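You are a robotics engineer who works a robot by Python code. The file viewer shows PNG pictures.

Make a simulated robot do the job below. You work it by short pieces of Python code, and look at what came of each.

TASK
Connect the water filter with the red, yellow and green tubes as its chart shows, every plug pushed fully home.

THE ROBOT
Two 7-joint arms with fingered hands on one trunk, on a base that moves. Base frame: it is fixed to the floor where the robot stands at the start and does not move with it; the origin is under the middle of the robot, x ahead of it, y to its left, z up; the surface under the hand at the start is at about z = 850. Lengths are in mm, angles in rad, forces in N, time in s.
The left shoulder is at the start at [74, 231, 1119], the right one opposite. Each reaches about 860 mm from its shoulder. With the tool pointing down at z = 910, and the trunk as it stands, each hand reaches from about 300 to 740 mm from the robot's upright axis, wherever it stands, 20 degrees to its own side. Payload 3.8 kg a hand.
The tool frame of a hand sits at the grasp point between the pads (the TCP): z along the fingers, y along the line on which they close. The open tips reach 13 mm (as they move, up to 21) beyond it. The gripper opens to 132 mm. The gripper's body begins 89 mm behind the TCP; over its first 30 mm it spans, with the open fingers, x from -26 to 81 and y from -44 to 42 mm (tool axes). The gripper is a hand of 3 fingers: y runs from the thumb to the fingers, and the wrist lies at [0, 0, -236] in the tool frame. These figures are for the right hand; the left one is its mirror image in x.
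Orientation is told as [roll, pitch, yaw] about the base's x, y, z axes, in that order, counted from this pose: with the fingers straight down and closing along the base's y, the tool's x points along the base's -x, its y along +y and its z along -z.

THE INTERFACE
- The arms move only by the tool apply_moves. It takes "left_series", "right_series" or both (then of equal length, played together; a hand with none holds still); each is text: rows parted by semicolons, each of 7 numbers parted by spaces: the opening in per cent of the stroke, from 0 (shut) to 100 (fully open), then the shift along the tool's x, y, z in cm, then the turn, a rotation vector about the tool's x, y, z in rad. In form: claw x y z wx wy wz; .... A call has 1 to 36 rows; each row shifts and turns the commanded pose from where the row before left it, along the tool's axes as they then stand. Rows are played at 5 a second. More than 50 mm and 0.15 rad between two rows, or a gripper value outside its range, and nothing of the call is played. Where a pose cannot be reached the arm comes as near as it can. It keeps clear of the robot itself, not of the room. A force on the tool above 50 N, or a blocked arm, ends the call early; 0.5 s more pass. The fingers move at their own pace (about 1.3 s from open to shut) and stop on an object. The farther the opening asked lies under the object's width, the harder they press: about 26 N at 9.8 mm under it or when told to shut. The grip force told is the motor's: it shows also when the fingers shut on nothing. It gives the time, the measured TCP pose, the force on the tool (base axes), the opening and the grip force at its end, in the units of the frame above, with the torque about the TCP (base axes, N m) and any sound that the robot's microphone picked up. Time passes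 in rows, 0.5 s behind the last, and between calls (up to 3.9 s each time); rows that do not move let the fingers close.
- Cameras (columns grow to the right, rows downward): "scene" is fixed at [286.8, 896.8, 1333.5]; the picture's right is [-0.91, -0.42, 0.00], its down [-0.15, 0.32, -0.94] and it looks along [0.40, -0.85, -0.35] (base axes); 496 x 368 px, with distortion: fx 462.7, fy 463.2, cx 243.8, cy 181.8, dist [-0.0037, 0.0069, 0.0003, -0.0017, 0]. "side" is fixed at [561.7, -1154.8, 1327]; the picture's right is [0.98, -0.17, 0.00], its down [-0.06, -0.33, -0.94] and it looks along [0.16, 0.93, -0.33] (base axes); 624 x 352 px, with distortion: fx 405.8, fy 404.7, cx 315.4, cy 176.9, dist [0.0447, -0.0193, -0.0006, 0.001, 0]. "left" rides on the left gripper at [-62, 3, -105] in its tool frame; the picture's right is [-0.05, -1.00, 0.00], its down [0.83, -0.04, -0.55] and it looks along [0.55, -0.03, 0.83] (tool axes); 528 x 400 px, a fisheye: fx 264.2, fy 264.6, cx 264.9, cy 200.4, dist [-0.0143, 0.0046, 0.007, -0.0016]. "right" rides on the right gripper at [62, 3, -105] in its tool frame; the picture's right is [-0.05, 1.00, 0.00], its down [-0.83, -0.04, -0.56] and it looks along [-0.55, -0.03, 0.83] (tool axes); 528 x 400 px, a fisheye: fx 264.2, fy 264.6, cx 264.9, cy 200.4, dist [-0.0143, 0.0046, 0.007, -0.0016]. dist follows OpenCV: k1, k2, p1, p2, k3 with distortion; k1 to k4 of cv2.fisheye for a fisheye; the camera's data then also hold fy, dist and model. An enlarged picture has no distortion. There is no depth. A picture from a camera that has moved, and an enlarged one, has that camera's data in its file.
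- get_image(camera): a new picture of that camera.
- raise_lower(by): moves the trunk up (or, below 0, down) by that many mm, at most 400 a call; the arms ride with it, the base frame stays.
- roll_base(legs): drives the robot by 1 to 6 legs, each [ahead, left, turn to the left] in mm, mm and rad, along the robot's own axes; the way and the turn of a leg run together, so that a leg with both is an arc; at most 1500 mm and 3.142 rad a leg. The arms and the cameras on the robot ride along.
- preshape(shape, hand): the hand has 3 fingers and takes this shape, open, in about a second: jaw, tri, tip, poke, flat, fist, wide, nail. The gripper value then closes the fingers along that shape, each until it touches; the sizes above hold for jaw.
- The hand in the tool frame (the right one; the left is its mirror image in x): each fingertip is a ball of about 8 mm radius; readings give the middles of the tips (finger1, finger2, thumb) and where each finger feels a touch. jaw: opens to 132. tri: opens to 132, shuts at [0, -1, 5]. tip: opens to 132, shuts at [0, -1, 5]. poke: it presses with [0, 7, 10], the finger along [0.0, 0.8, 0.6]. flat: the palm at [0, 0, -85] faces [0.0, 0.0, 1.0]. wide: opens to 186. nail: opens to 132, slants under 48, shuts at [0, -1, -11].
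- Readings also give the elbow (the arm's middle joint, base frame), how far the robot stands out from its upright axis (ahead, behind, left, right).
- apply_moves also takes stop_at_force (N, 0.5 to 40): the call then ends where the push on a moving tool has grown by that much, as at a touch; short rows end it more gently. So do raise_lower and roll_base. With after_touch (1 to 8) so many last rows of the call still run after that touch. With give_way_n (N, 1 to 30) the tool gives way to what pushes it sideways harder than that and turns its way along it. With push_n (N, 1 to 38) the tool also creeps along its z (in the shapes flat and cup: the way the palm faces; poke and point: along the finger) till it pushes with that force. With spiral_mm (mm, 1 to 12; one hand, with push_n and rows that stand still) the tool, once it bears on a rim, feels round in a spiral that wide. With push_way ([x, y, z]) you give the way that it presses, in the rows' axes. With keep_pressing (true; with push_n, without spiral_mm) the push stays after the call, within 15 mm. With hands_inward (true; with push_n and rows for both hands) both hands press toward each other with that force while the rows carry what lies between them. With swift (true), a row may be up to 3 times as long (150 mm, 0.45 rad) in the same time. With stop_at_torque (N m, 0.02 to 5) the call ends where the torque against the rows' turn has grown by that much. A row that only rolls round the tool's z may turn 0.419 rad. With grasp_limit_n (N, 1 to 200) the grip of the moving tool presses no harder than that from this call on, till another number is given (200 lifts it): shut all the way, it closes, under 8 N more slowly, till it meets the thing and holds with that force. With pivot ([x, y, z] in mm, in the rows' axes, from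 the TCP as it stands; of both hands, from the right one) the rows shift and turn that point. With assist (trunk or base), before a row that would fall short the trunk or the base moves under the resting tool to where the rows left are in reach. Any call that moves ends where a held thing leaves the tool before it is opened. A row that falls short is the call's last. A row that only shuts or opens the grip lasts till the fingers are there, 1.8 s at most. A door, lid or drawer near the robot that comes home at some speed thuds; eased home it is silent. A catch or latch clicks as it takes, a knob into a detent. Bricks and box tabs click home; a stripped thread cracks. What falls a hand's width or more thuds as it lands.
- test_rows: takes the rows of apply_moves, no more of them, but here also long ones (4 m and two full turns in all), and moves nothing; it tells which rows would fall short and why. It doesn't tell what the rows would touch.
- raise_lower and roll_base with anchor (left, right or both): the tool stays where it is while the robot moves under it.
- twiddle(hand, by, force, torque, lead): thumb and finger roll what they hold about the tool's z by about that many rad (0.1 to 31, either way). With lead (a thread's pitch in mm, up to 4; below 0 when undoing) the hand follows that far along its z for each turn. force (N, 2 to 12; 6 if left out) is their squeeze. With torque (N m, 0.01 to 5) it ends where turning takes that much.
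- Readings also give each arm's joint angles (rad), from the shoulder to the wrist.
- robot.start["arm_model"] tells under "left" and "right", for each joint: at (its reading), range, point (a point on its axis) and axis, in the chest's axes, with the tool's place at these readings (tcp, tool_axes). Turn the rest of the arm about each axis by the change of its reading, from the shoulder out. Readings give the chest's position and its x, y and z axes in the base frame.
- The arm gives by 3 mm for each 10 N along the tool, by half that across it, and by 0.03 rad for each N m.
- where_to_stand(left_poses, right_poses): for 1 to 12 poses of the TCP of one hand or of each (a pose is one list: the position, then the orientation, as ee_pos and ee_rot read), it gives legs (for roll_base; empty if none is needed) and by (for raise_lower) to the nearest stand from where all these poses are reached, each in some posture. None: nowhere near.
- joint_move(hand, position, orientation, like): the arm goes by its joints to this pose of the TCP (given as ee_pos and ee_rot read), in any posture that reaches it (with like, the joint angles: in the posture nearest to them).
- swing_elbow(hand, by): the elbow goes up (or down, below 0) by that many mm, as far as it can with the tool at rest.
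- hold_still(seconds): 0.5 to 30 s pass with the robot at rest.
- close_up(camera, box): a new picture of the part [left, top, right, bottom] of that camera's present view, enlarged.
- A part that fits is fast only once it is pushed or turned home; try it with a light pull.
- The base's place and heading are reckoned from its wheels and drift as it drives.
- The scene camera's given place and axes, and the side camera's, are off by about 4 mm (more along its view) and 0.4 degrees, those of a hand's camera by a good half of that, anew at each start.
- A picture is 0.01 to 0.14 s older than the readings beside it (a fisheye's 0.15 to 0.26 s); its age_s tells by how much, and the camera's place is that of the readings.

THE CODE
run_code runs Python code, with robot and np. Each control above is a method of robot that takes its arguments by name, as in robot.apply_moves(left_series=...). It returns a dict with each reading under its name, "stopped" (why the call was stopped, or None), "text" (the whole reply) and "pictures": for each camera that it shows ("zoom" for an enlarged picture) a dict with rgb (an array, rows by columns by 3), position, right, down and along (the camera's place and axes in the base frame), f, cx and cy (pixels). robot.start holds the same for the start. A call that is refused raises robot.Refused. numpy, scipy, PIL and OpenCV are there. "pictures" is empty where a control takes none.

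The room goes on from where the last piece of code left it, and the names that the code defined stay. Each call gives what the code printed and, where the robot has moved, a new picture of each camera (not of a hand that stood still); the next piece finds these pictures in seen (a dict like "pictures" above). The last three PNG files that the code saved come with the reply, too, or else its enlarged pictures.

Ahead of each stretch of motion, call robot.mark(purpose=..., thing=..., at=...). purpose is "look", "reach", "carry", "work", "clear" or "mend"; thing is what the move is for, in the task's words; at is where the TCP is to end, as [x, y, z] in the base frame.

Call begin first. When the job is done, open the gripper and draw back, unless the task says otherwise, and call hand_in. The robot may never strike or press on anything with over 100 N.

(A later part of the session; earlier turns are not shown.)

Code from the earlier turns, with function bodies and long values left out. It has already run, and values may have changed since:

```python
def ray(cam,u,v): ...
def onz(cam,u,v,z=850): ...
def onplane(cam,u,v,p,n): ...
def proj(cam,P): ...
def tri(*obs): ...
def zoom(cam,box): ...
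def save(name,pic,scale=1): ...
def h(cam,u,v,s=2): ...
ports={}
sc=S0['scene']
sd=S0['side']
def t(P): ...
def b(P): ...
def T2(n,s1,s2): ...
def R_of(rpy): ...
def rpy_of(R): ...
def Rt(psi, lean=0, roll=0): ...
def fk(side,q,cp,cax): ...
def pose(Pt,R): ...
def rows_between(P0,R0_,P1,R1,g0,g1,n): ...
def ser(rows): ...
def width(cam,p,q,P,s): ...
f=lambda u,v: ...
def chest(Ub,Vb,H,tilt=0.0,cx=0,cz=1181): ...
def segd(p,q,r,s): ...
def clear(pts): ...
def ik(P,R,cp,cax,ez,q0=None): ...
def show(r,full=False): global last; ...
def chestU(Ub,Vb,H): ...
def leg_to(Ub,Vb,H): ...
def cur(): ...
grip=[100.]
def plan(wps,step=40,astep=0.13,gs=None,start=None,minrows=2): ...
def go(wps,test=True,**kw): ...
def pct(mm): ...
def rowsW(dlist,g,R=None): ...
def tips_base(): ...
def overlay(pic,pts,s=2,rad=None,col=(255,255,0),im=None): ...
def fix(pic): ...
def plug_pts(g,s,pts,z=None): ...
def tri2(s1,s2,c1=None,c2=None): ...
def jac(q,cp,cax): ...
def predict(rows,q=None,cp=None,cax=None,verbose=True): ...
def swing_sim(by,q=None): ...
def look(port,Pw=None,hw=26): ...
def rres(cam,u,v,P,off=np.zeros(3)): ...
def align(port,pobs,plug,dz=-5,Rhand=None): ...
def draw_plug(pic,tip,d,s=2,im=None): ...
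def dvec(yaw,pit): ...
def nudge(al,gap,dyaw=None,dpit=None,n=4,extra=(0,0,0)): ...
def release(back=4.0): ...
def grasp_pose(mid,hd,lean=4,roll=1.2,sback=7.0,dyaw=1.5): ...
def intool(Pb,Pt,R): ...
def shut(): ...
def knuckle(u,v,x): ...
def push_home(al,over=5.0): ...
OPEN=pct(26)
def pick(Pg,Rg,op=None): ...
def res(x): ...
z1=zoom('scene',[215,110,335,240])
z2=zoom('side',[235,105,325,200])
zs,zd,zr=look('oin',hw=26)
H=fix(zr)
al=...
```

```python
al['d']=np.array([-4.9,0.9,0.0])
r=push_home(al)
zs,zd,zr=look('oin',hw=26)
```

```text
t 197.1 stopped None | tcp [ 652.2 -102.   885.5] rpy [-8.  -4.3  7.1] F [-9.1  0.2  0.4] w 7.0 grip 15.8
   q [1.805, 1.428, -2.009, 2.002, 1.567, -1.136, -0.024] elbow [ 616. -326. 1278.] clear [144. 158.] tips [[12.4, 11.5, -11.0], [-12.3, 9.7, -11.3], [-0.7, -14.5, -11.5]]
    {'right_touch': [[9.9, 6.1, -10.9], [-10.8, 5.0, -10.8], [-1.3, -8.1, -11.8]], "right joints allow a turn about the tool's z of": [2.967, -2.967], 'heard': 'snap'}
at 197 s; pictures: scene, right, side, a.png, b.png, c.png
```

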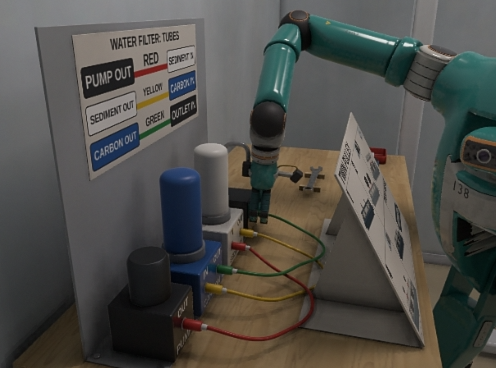

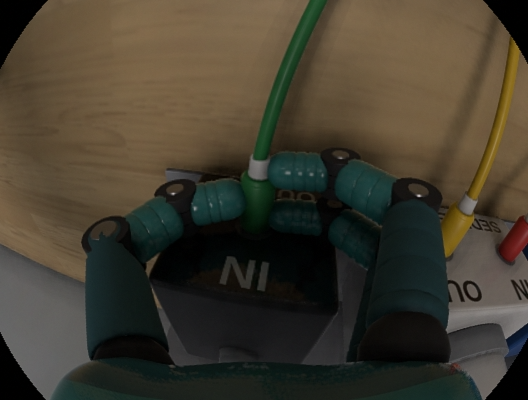

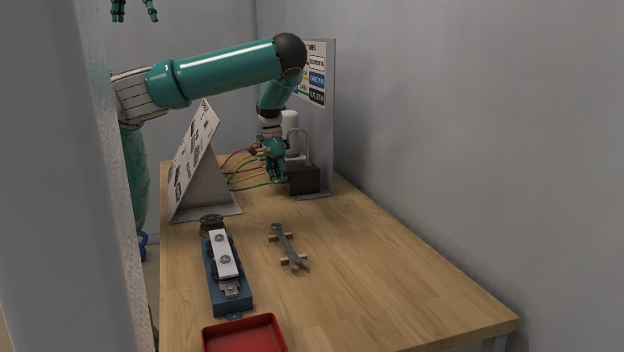

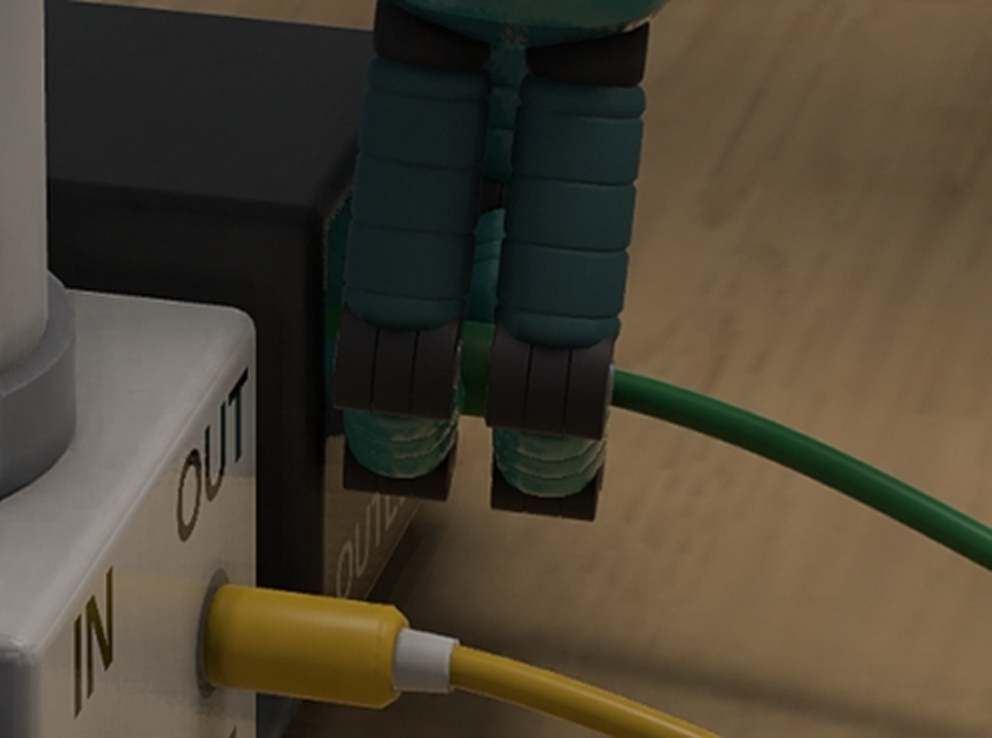

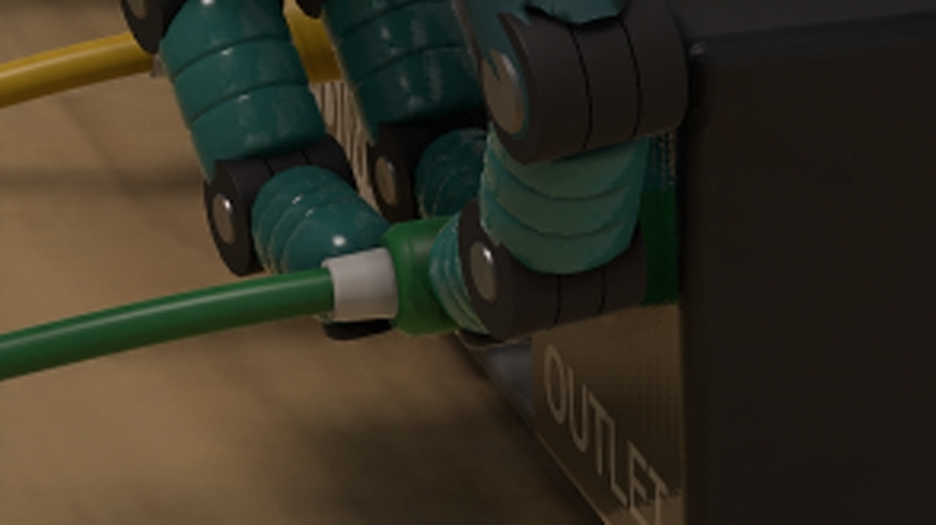

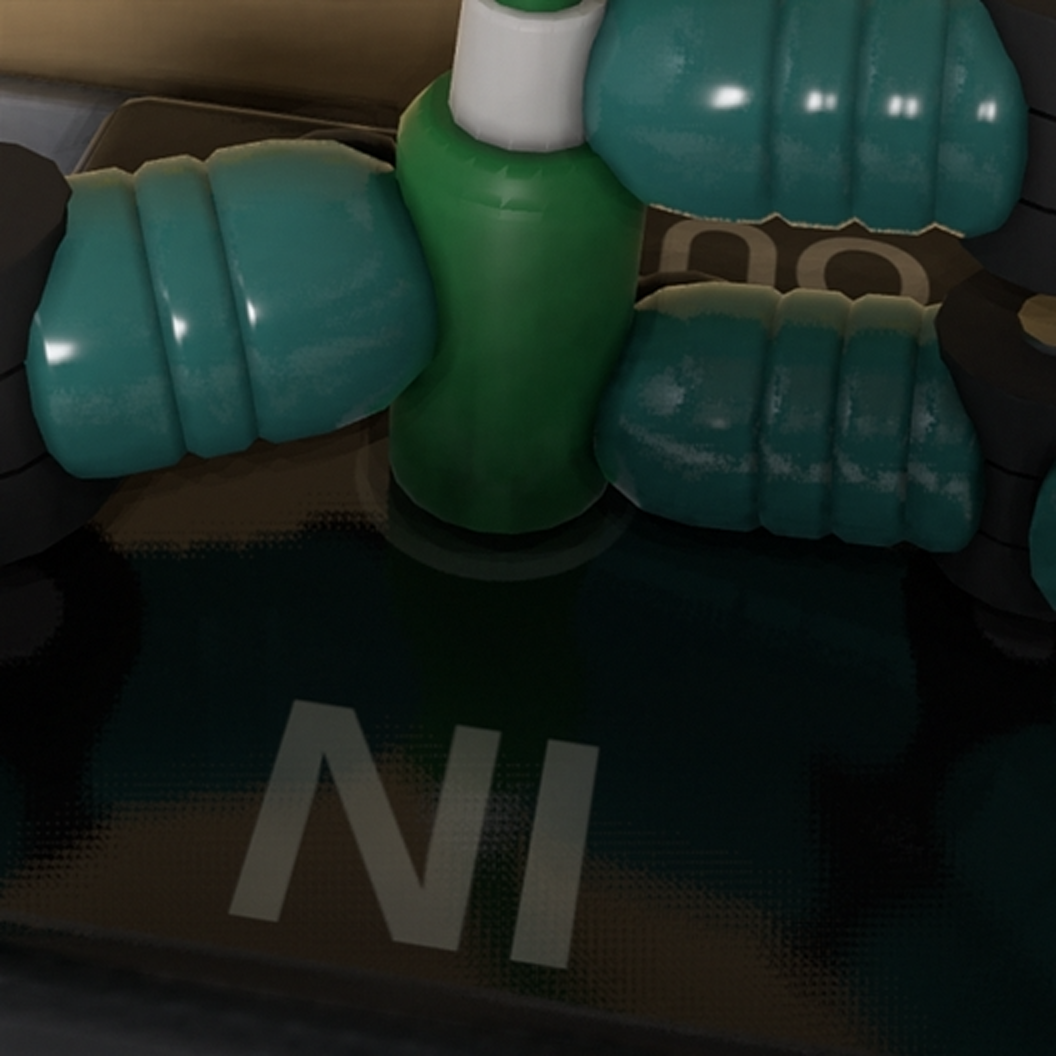

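```python
Pc,Rc=cur()
P1=Pc+b([-2,0,0])
wps=[([640,-102,922],Rc,OPEN),([612,-115,975],Rt(4,5,-5),45),([595,-150,1040],Rt(0,5,0),70)]
g0=grip[0];grip[0]=OPEN
rows,tr=plan(wps,step=25,start=(P1,Rc));grip[0]=g0
print(len(rows),OPEN);print(predict(rows))
print(robot.test_rows(right_series=ser(rows))['text'][:300])
```

```text
9 19.696969696969695
3 [ 621. -110.  960.] elbow [ 594. -365. 1304.] [164. 148.] 1.97 1.57 -1.95 2.17 1.65 -1.28 0.03
7 [ 598. -146. 1034.] elbow [ 554. -440. 1304.] [183. 184.] 2.13 1.84 -1.87 2.31 1.77 -1.44 0.03
8 [ 597. -150. 1041.] elbow [ 550. -446. 1302.] [184. 188.] 2.14 1.86 -1.86 2.31 1.78 -1.46 0.02
[146.8 147.9]
every row is in reach
right fingertips at the last pose, as now bent (base frame): [[603.0, -37.0, 1049.0], [627.0, -34.0, 1051.0], [619.0, -59.0, 1051.0]]
at 197 s; pictures: scene, side
```

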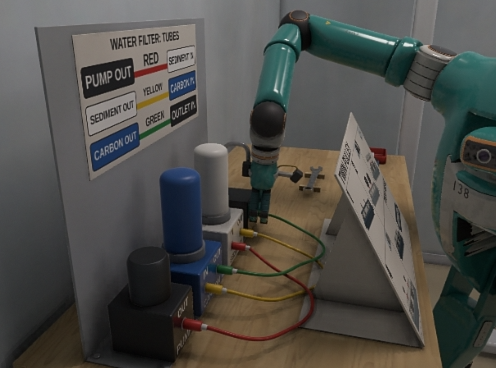

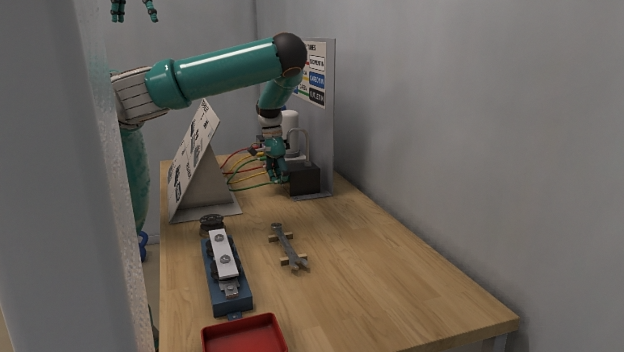

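```python
robot.mark(purpose='clear',thing='green tube plug in outlet IN',at=[float(x) for x in b([602,-150,1040])])
release(4.5)
Pc,Rc=cur()
r=go([([642,-101,922],Rc,OPEN),([615,-115,975],Rt(4,5,-5),45),([602,-150,1040],Rt(0,5,0),70)],step=25)
def portzoom(names,cam,hw=30,hh=22):
    c=sc if cam=='scene' else sd
    ps=np.array([proj(c,ports[n]-b([15,0,0])) for n in names]);m=ps.mean(0)
    return zoom(cam,[m[0]-hw,m[1]-hh,m[0]+hw,m[1]+hh])
za=portzoom(['pump','cin','cout'],'scene',60,45);zb=portzoom(['sin','sout','oin'],'scene',40,30);zc=portzoom(['sout','oin','sin'],'side',36,22)
save('a.png',za,2);save('b.png',zb,2);save('c.png',zc,2)
```

```text
t 198.8 stopped None | tcp [ 652.3 -101.9  885.4] rpy [-8.  -4.3  7.1] F [0.  0.  0.9] w 25.7 grip 0.1
   q [1.805, 1.429, -2.007, 2.007, 1.562, -1.136, -0.019] elbow [ 616. -326. 1278.] clear [143. 157.] tips [[12.1, 21.2, -10.7], [-11.8, 21.0, -11.4], [-0.3, -22.5, -11.9]]
    {"right joints allow a turn about the tool's z of": [2.967, -2.967]}
t 201.1 stopped None | tcp [ 600.5 -150.1 1038.1] rpy [-0.2 -4.9 -0.2] F [-0.5 -0.2  0.3] w 87.3 grip 0.0
   q [2.082, 1.857, -1.819, 2.3, 1.778, -1.45, 0.007] elbow [ 553. -446. 1301.] clear [184. 190.] tips [[11.5, 54.2, 5.0], [-11.4, 54.0, 5.2], [-0.1, -54.0, 4.3]]
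    {"right joints allow a turn about the tool's z of": [2.967, -2.967]}
at 201 s; pictures: scene, right, side, a.png, b.png, c.png
```

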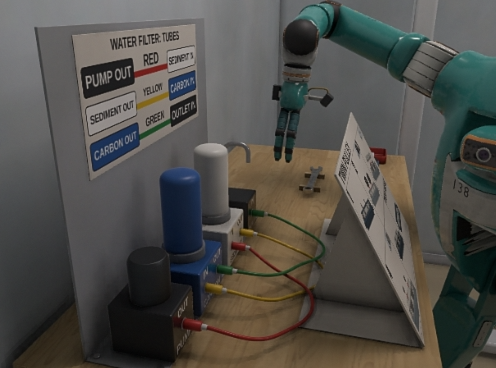

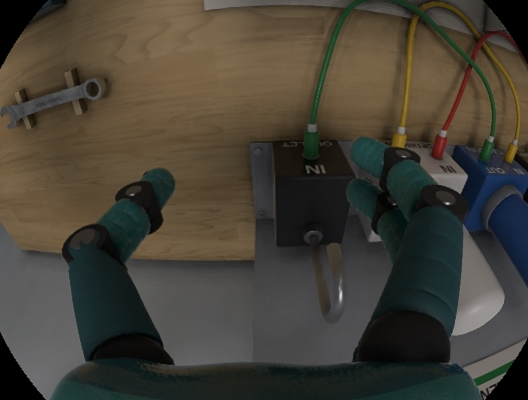

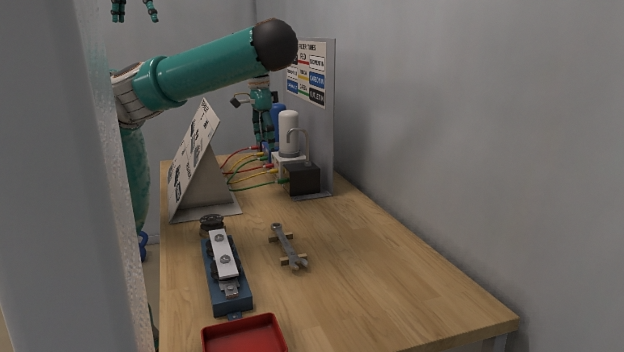

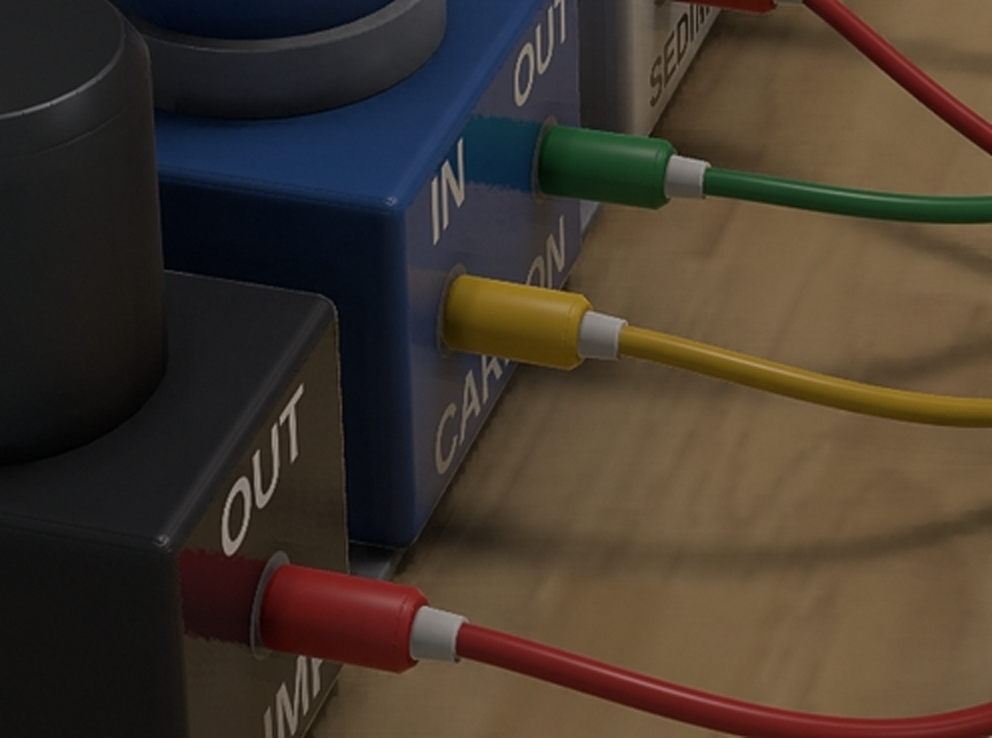

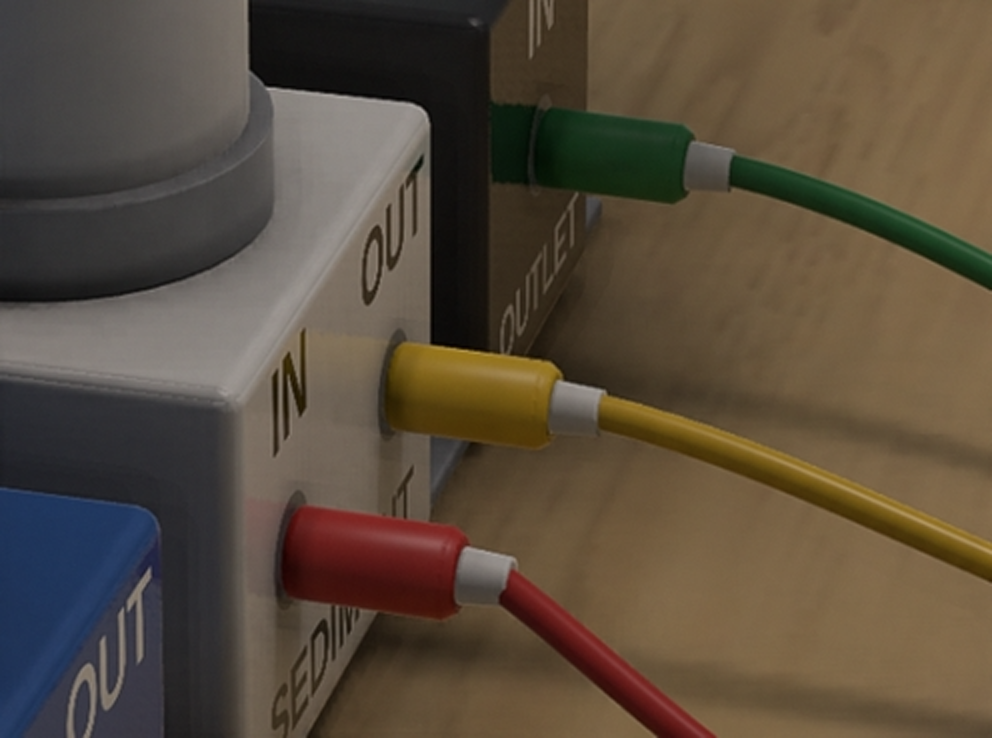

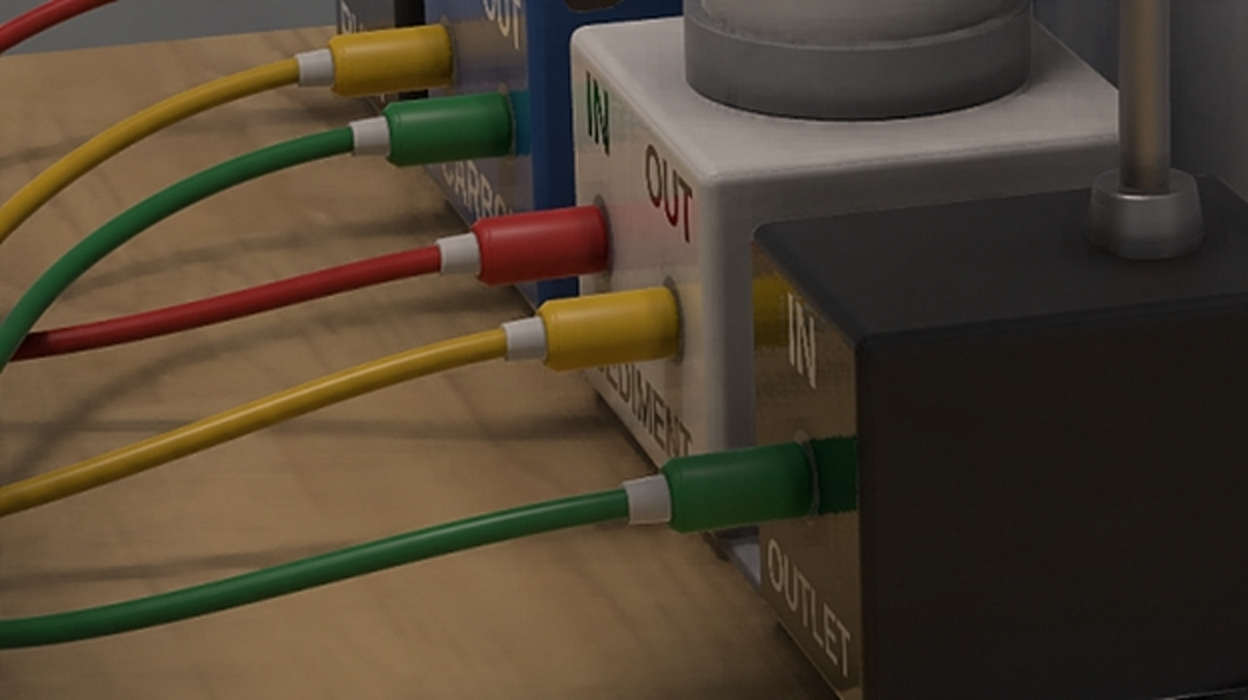

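```python
from PIL import Image
zc=zoom('scene',[55,10,255,185]);save('a.png',zc,2)
n1=robot.get_image(camera='scene')['pictures']['scene']['rgb'];n2=robot.get_image(camera='side')['pictures']['side']['rgb']
s1=robot.start['pictures']['scene']['rgb'];s2=robot.start['pictures']['side']['rgb']
Image.fromarray(np.hstack([s1,n1]).astype('uint8')).resize((496*3,552)).save('b.png')
Image.fromarray(np.hstack([s2[:,100:420],n2[:,100:420]]).astype('uint8')).resize((1280,704)).save('c.png')
```

```text
at 201 s; pictures: a.png, b.png, c.png
```

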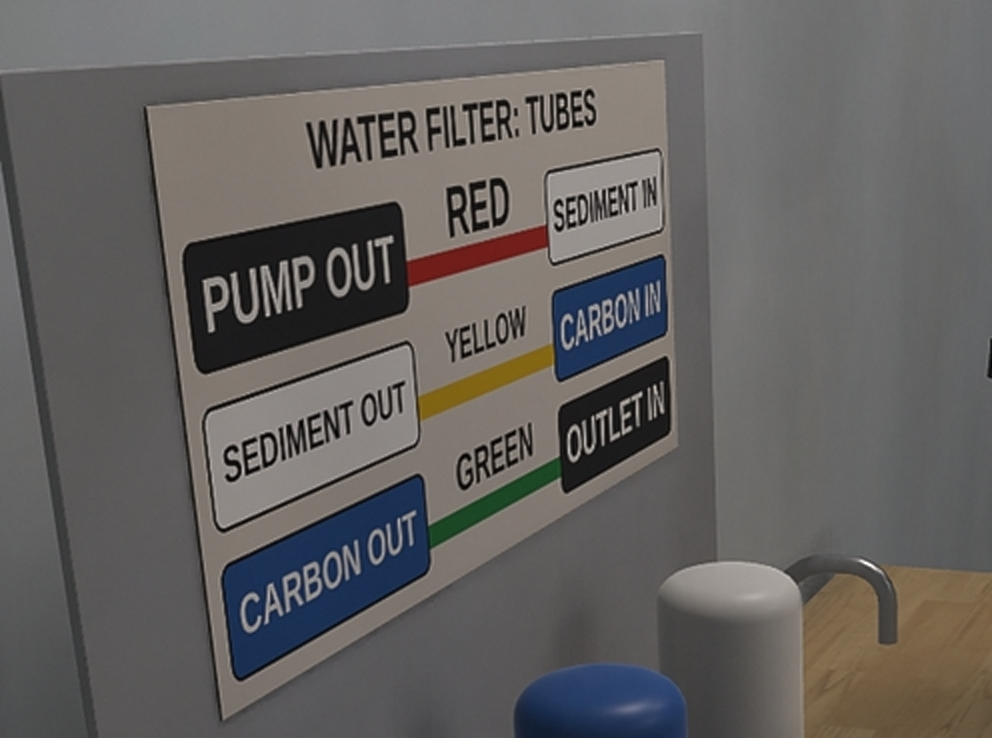

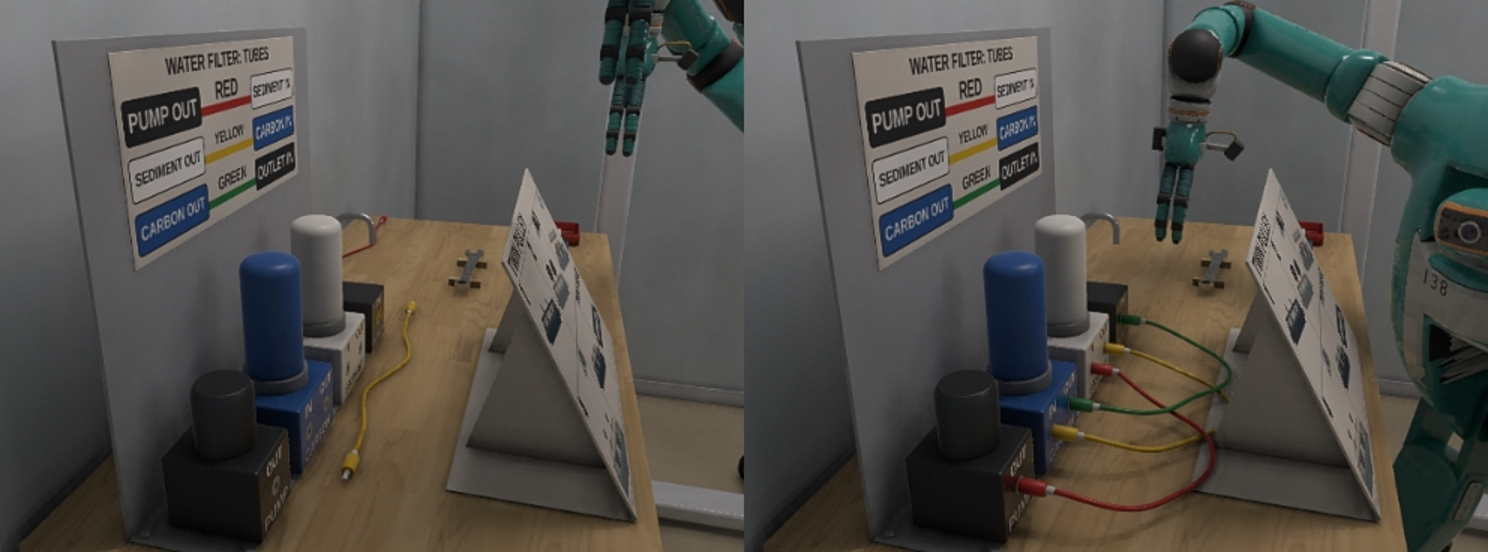

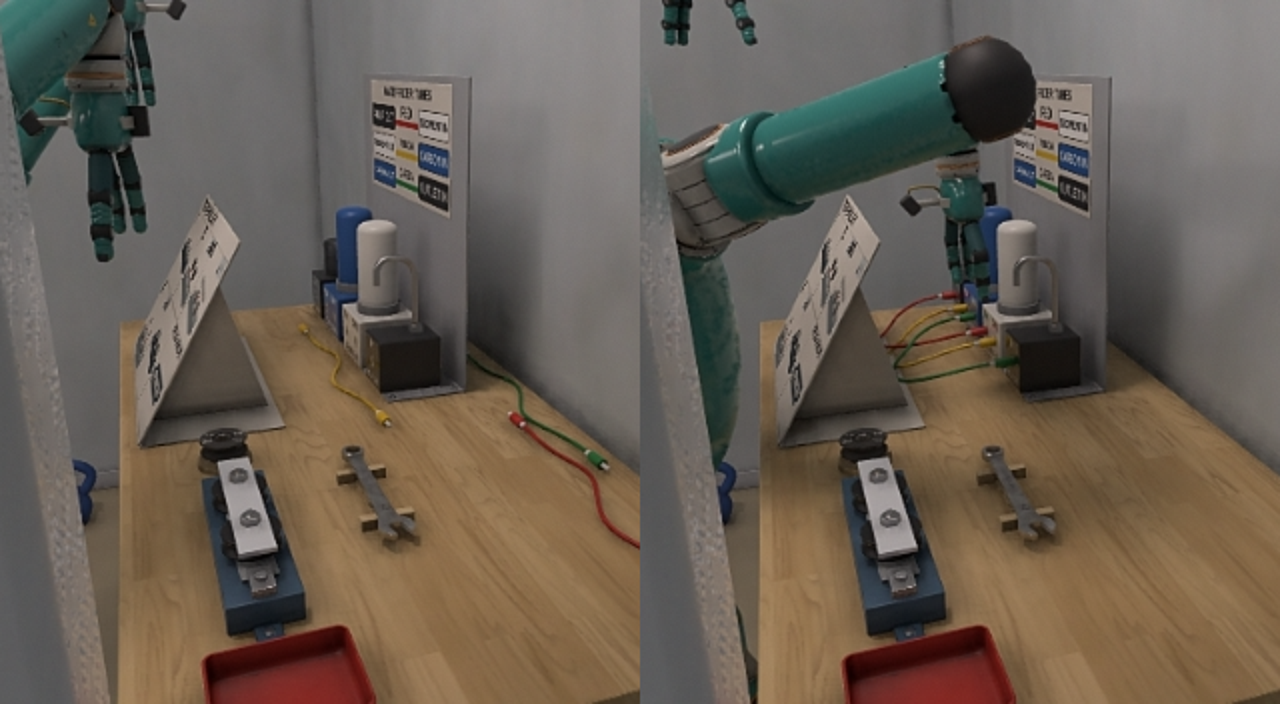

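Request:
hand_in()

```text
Handed in.
```

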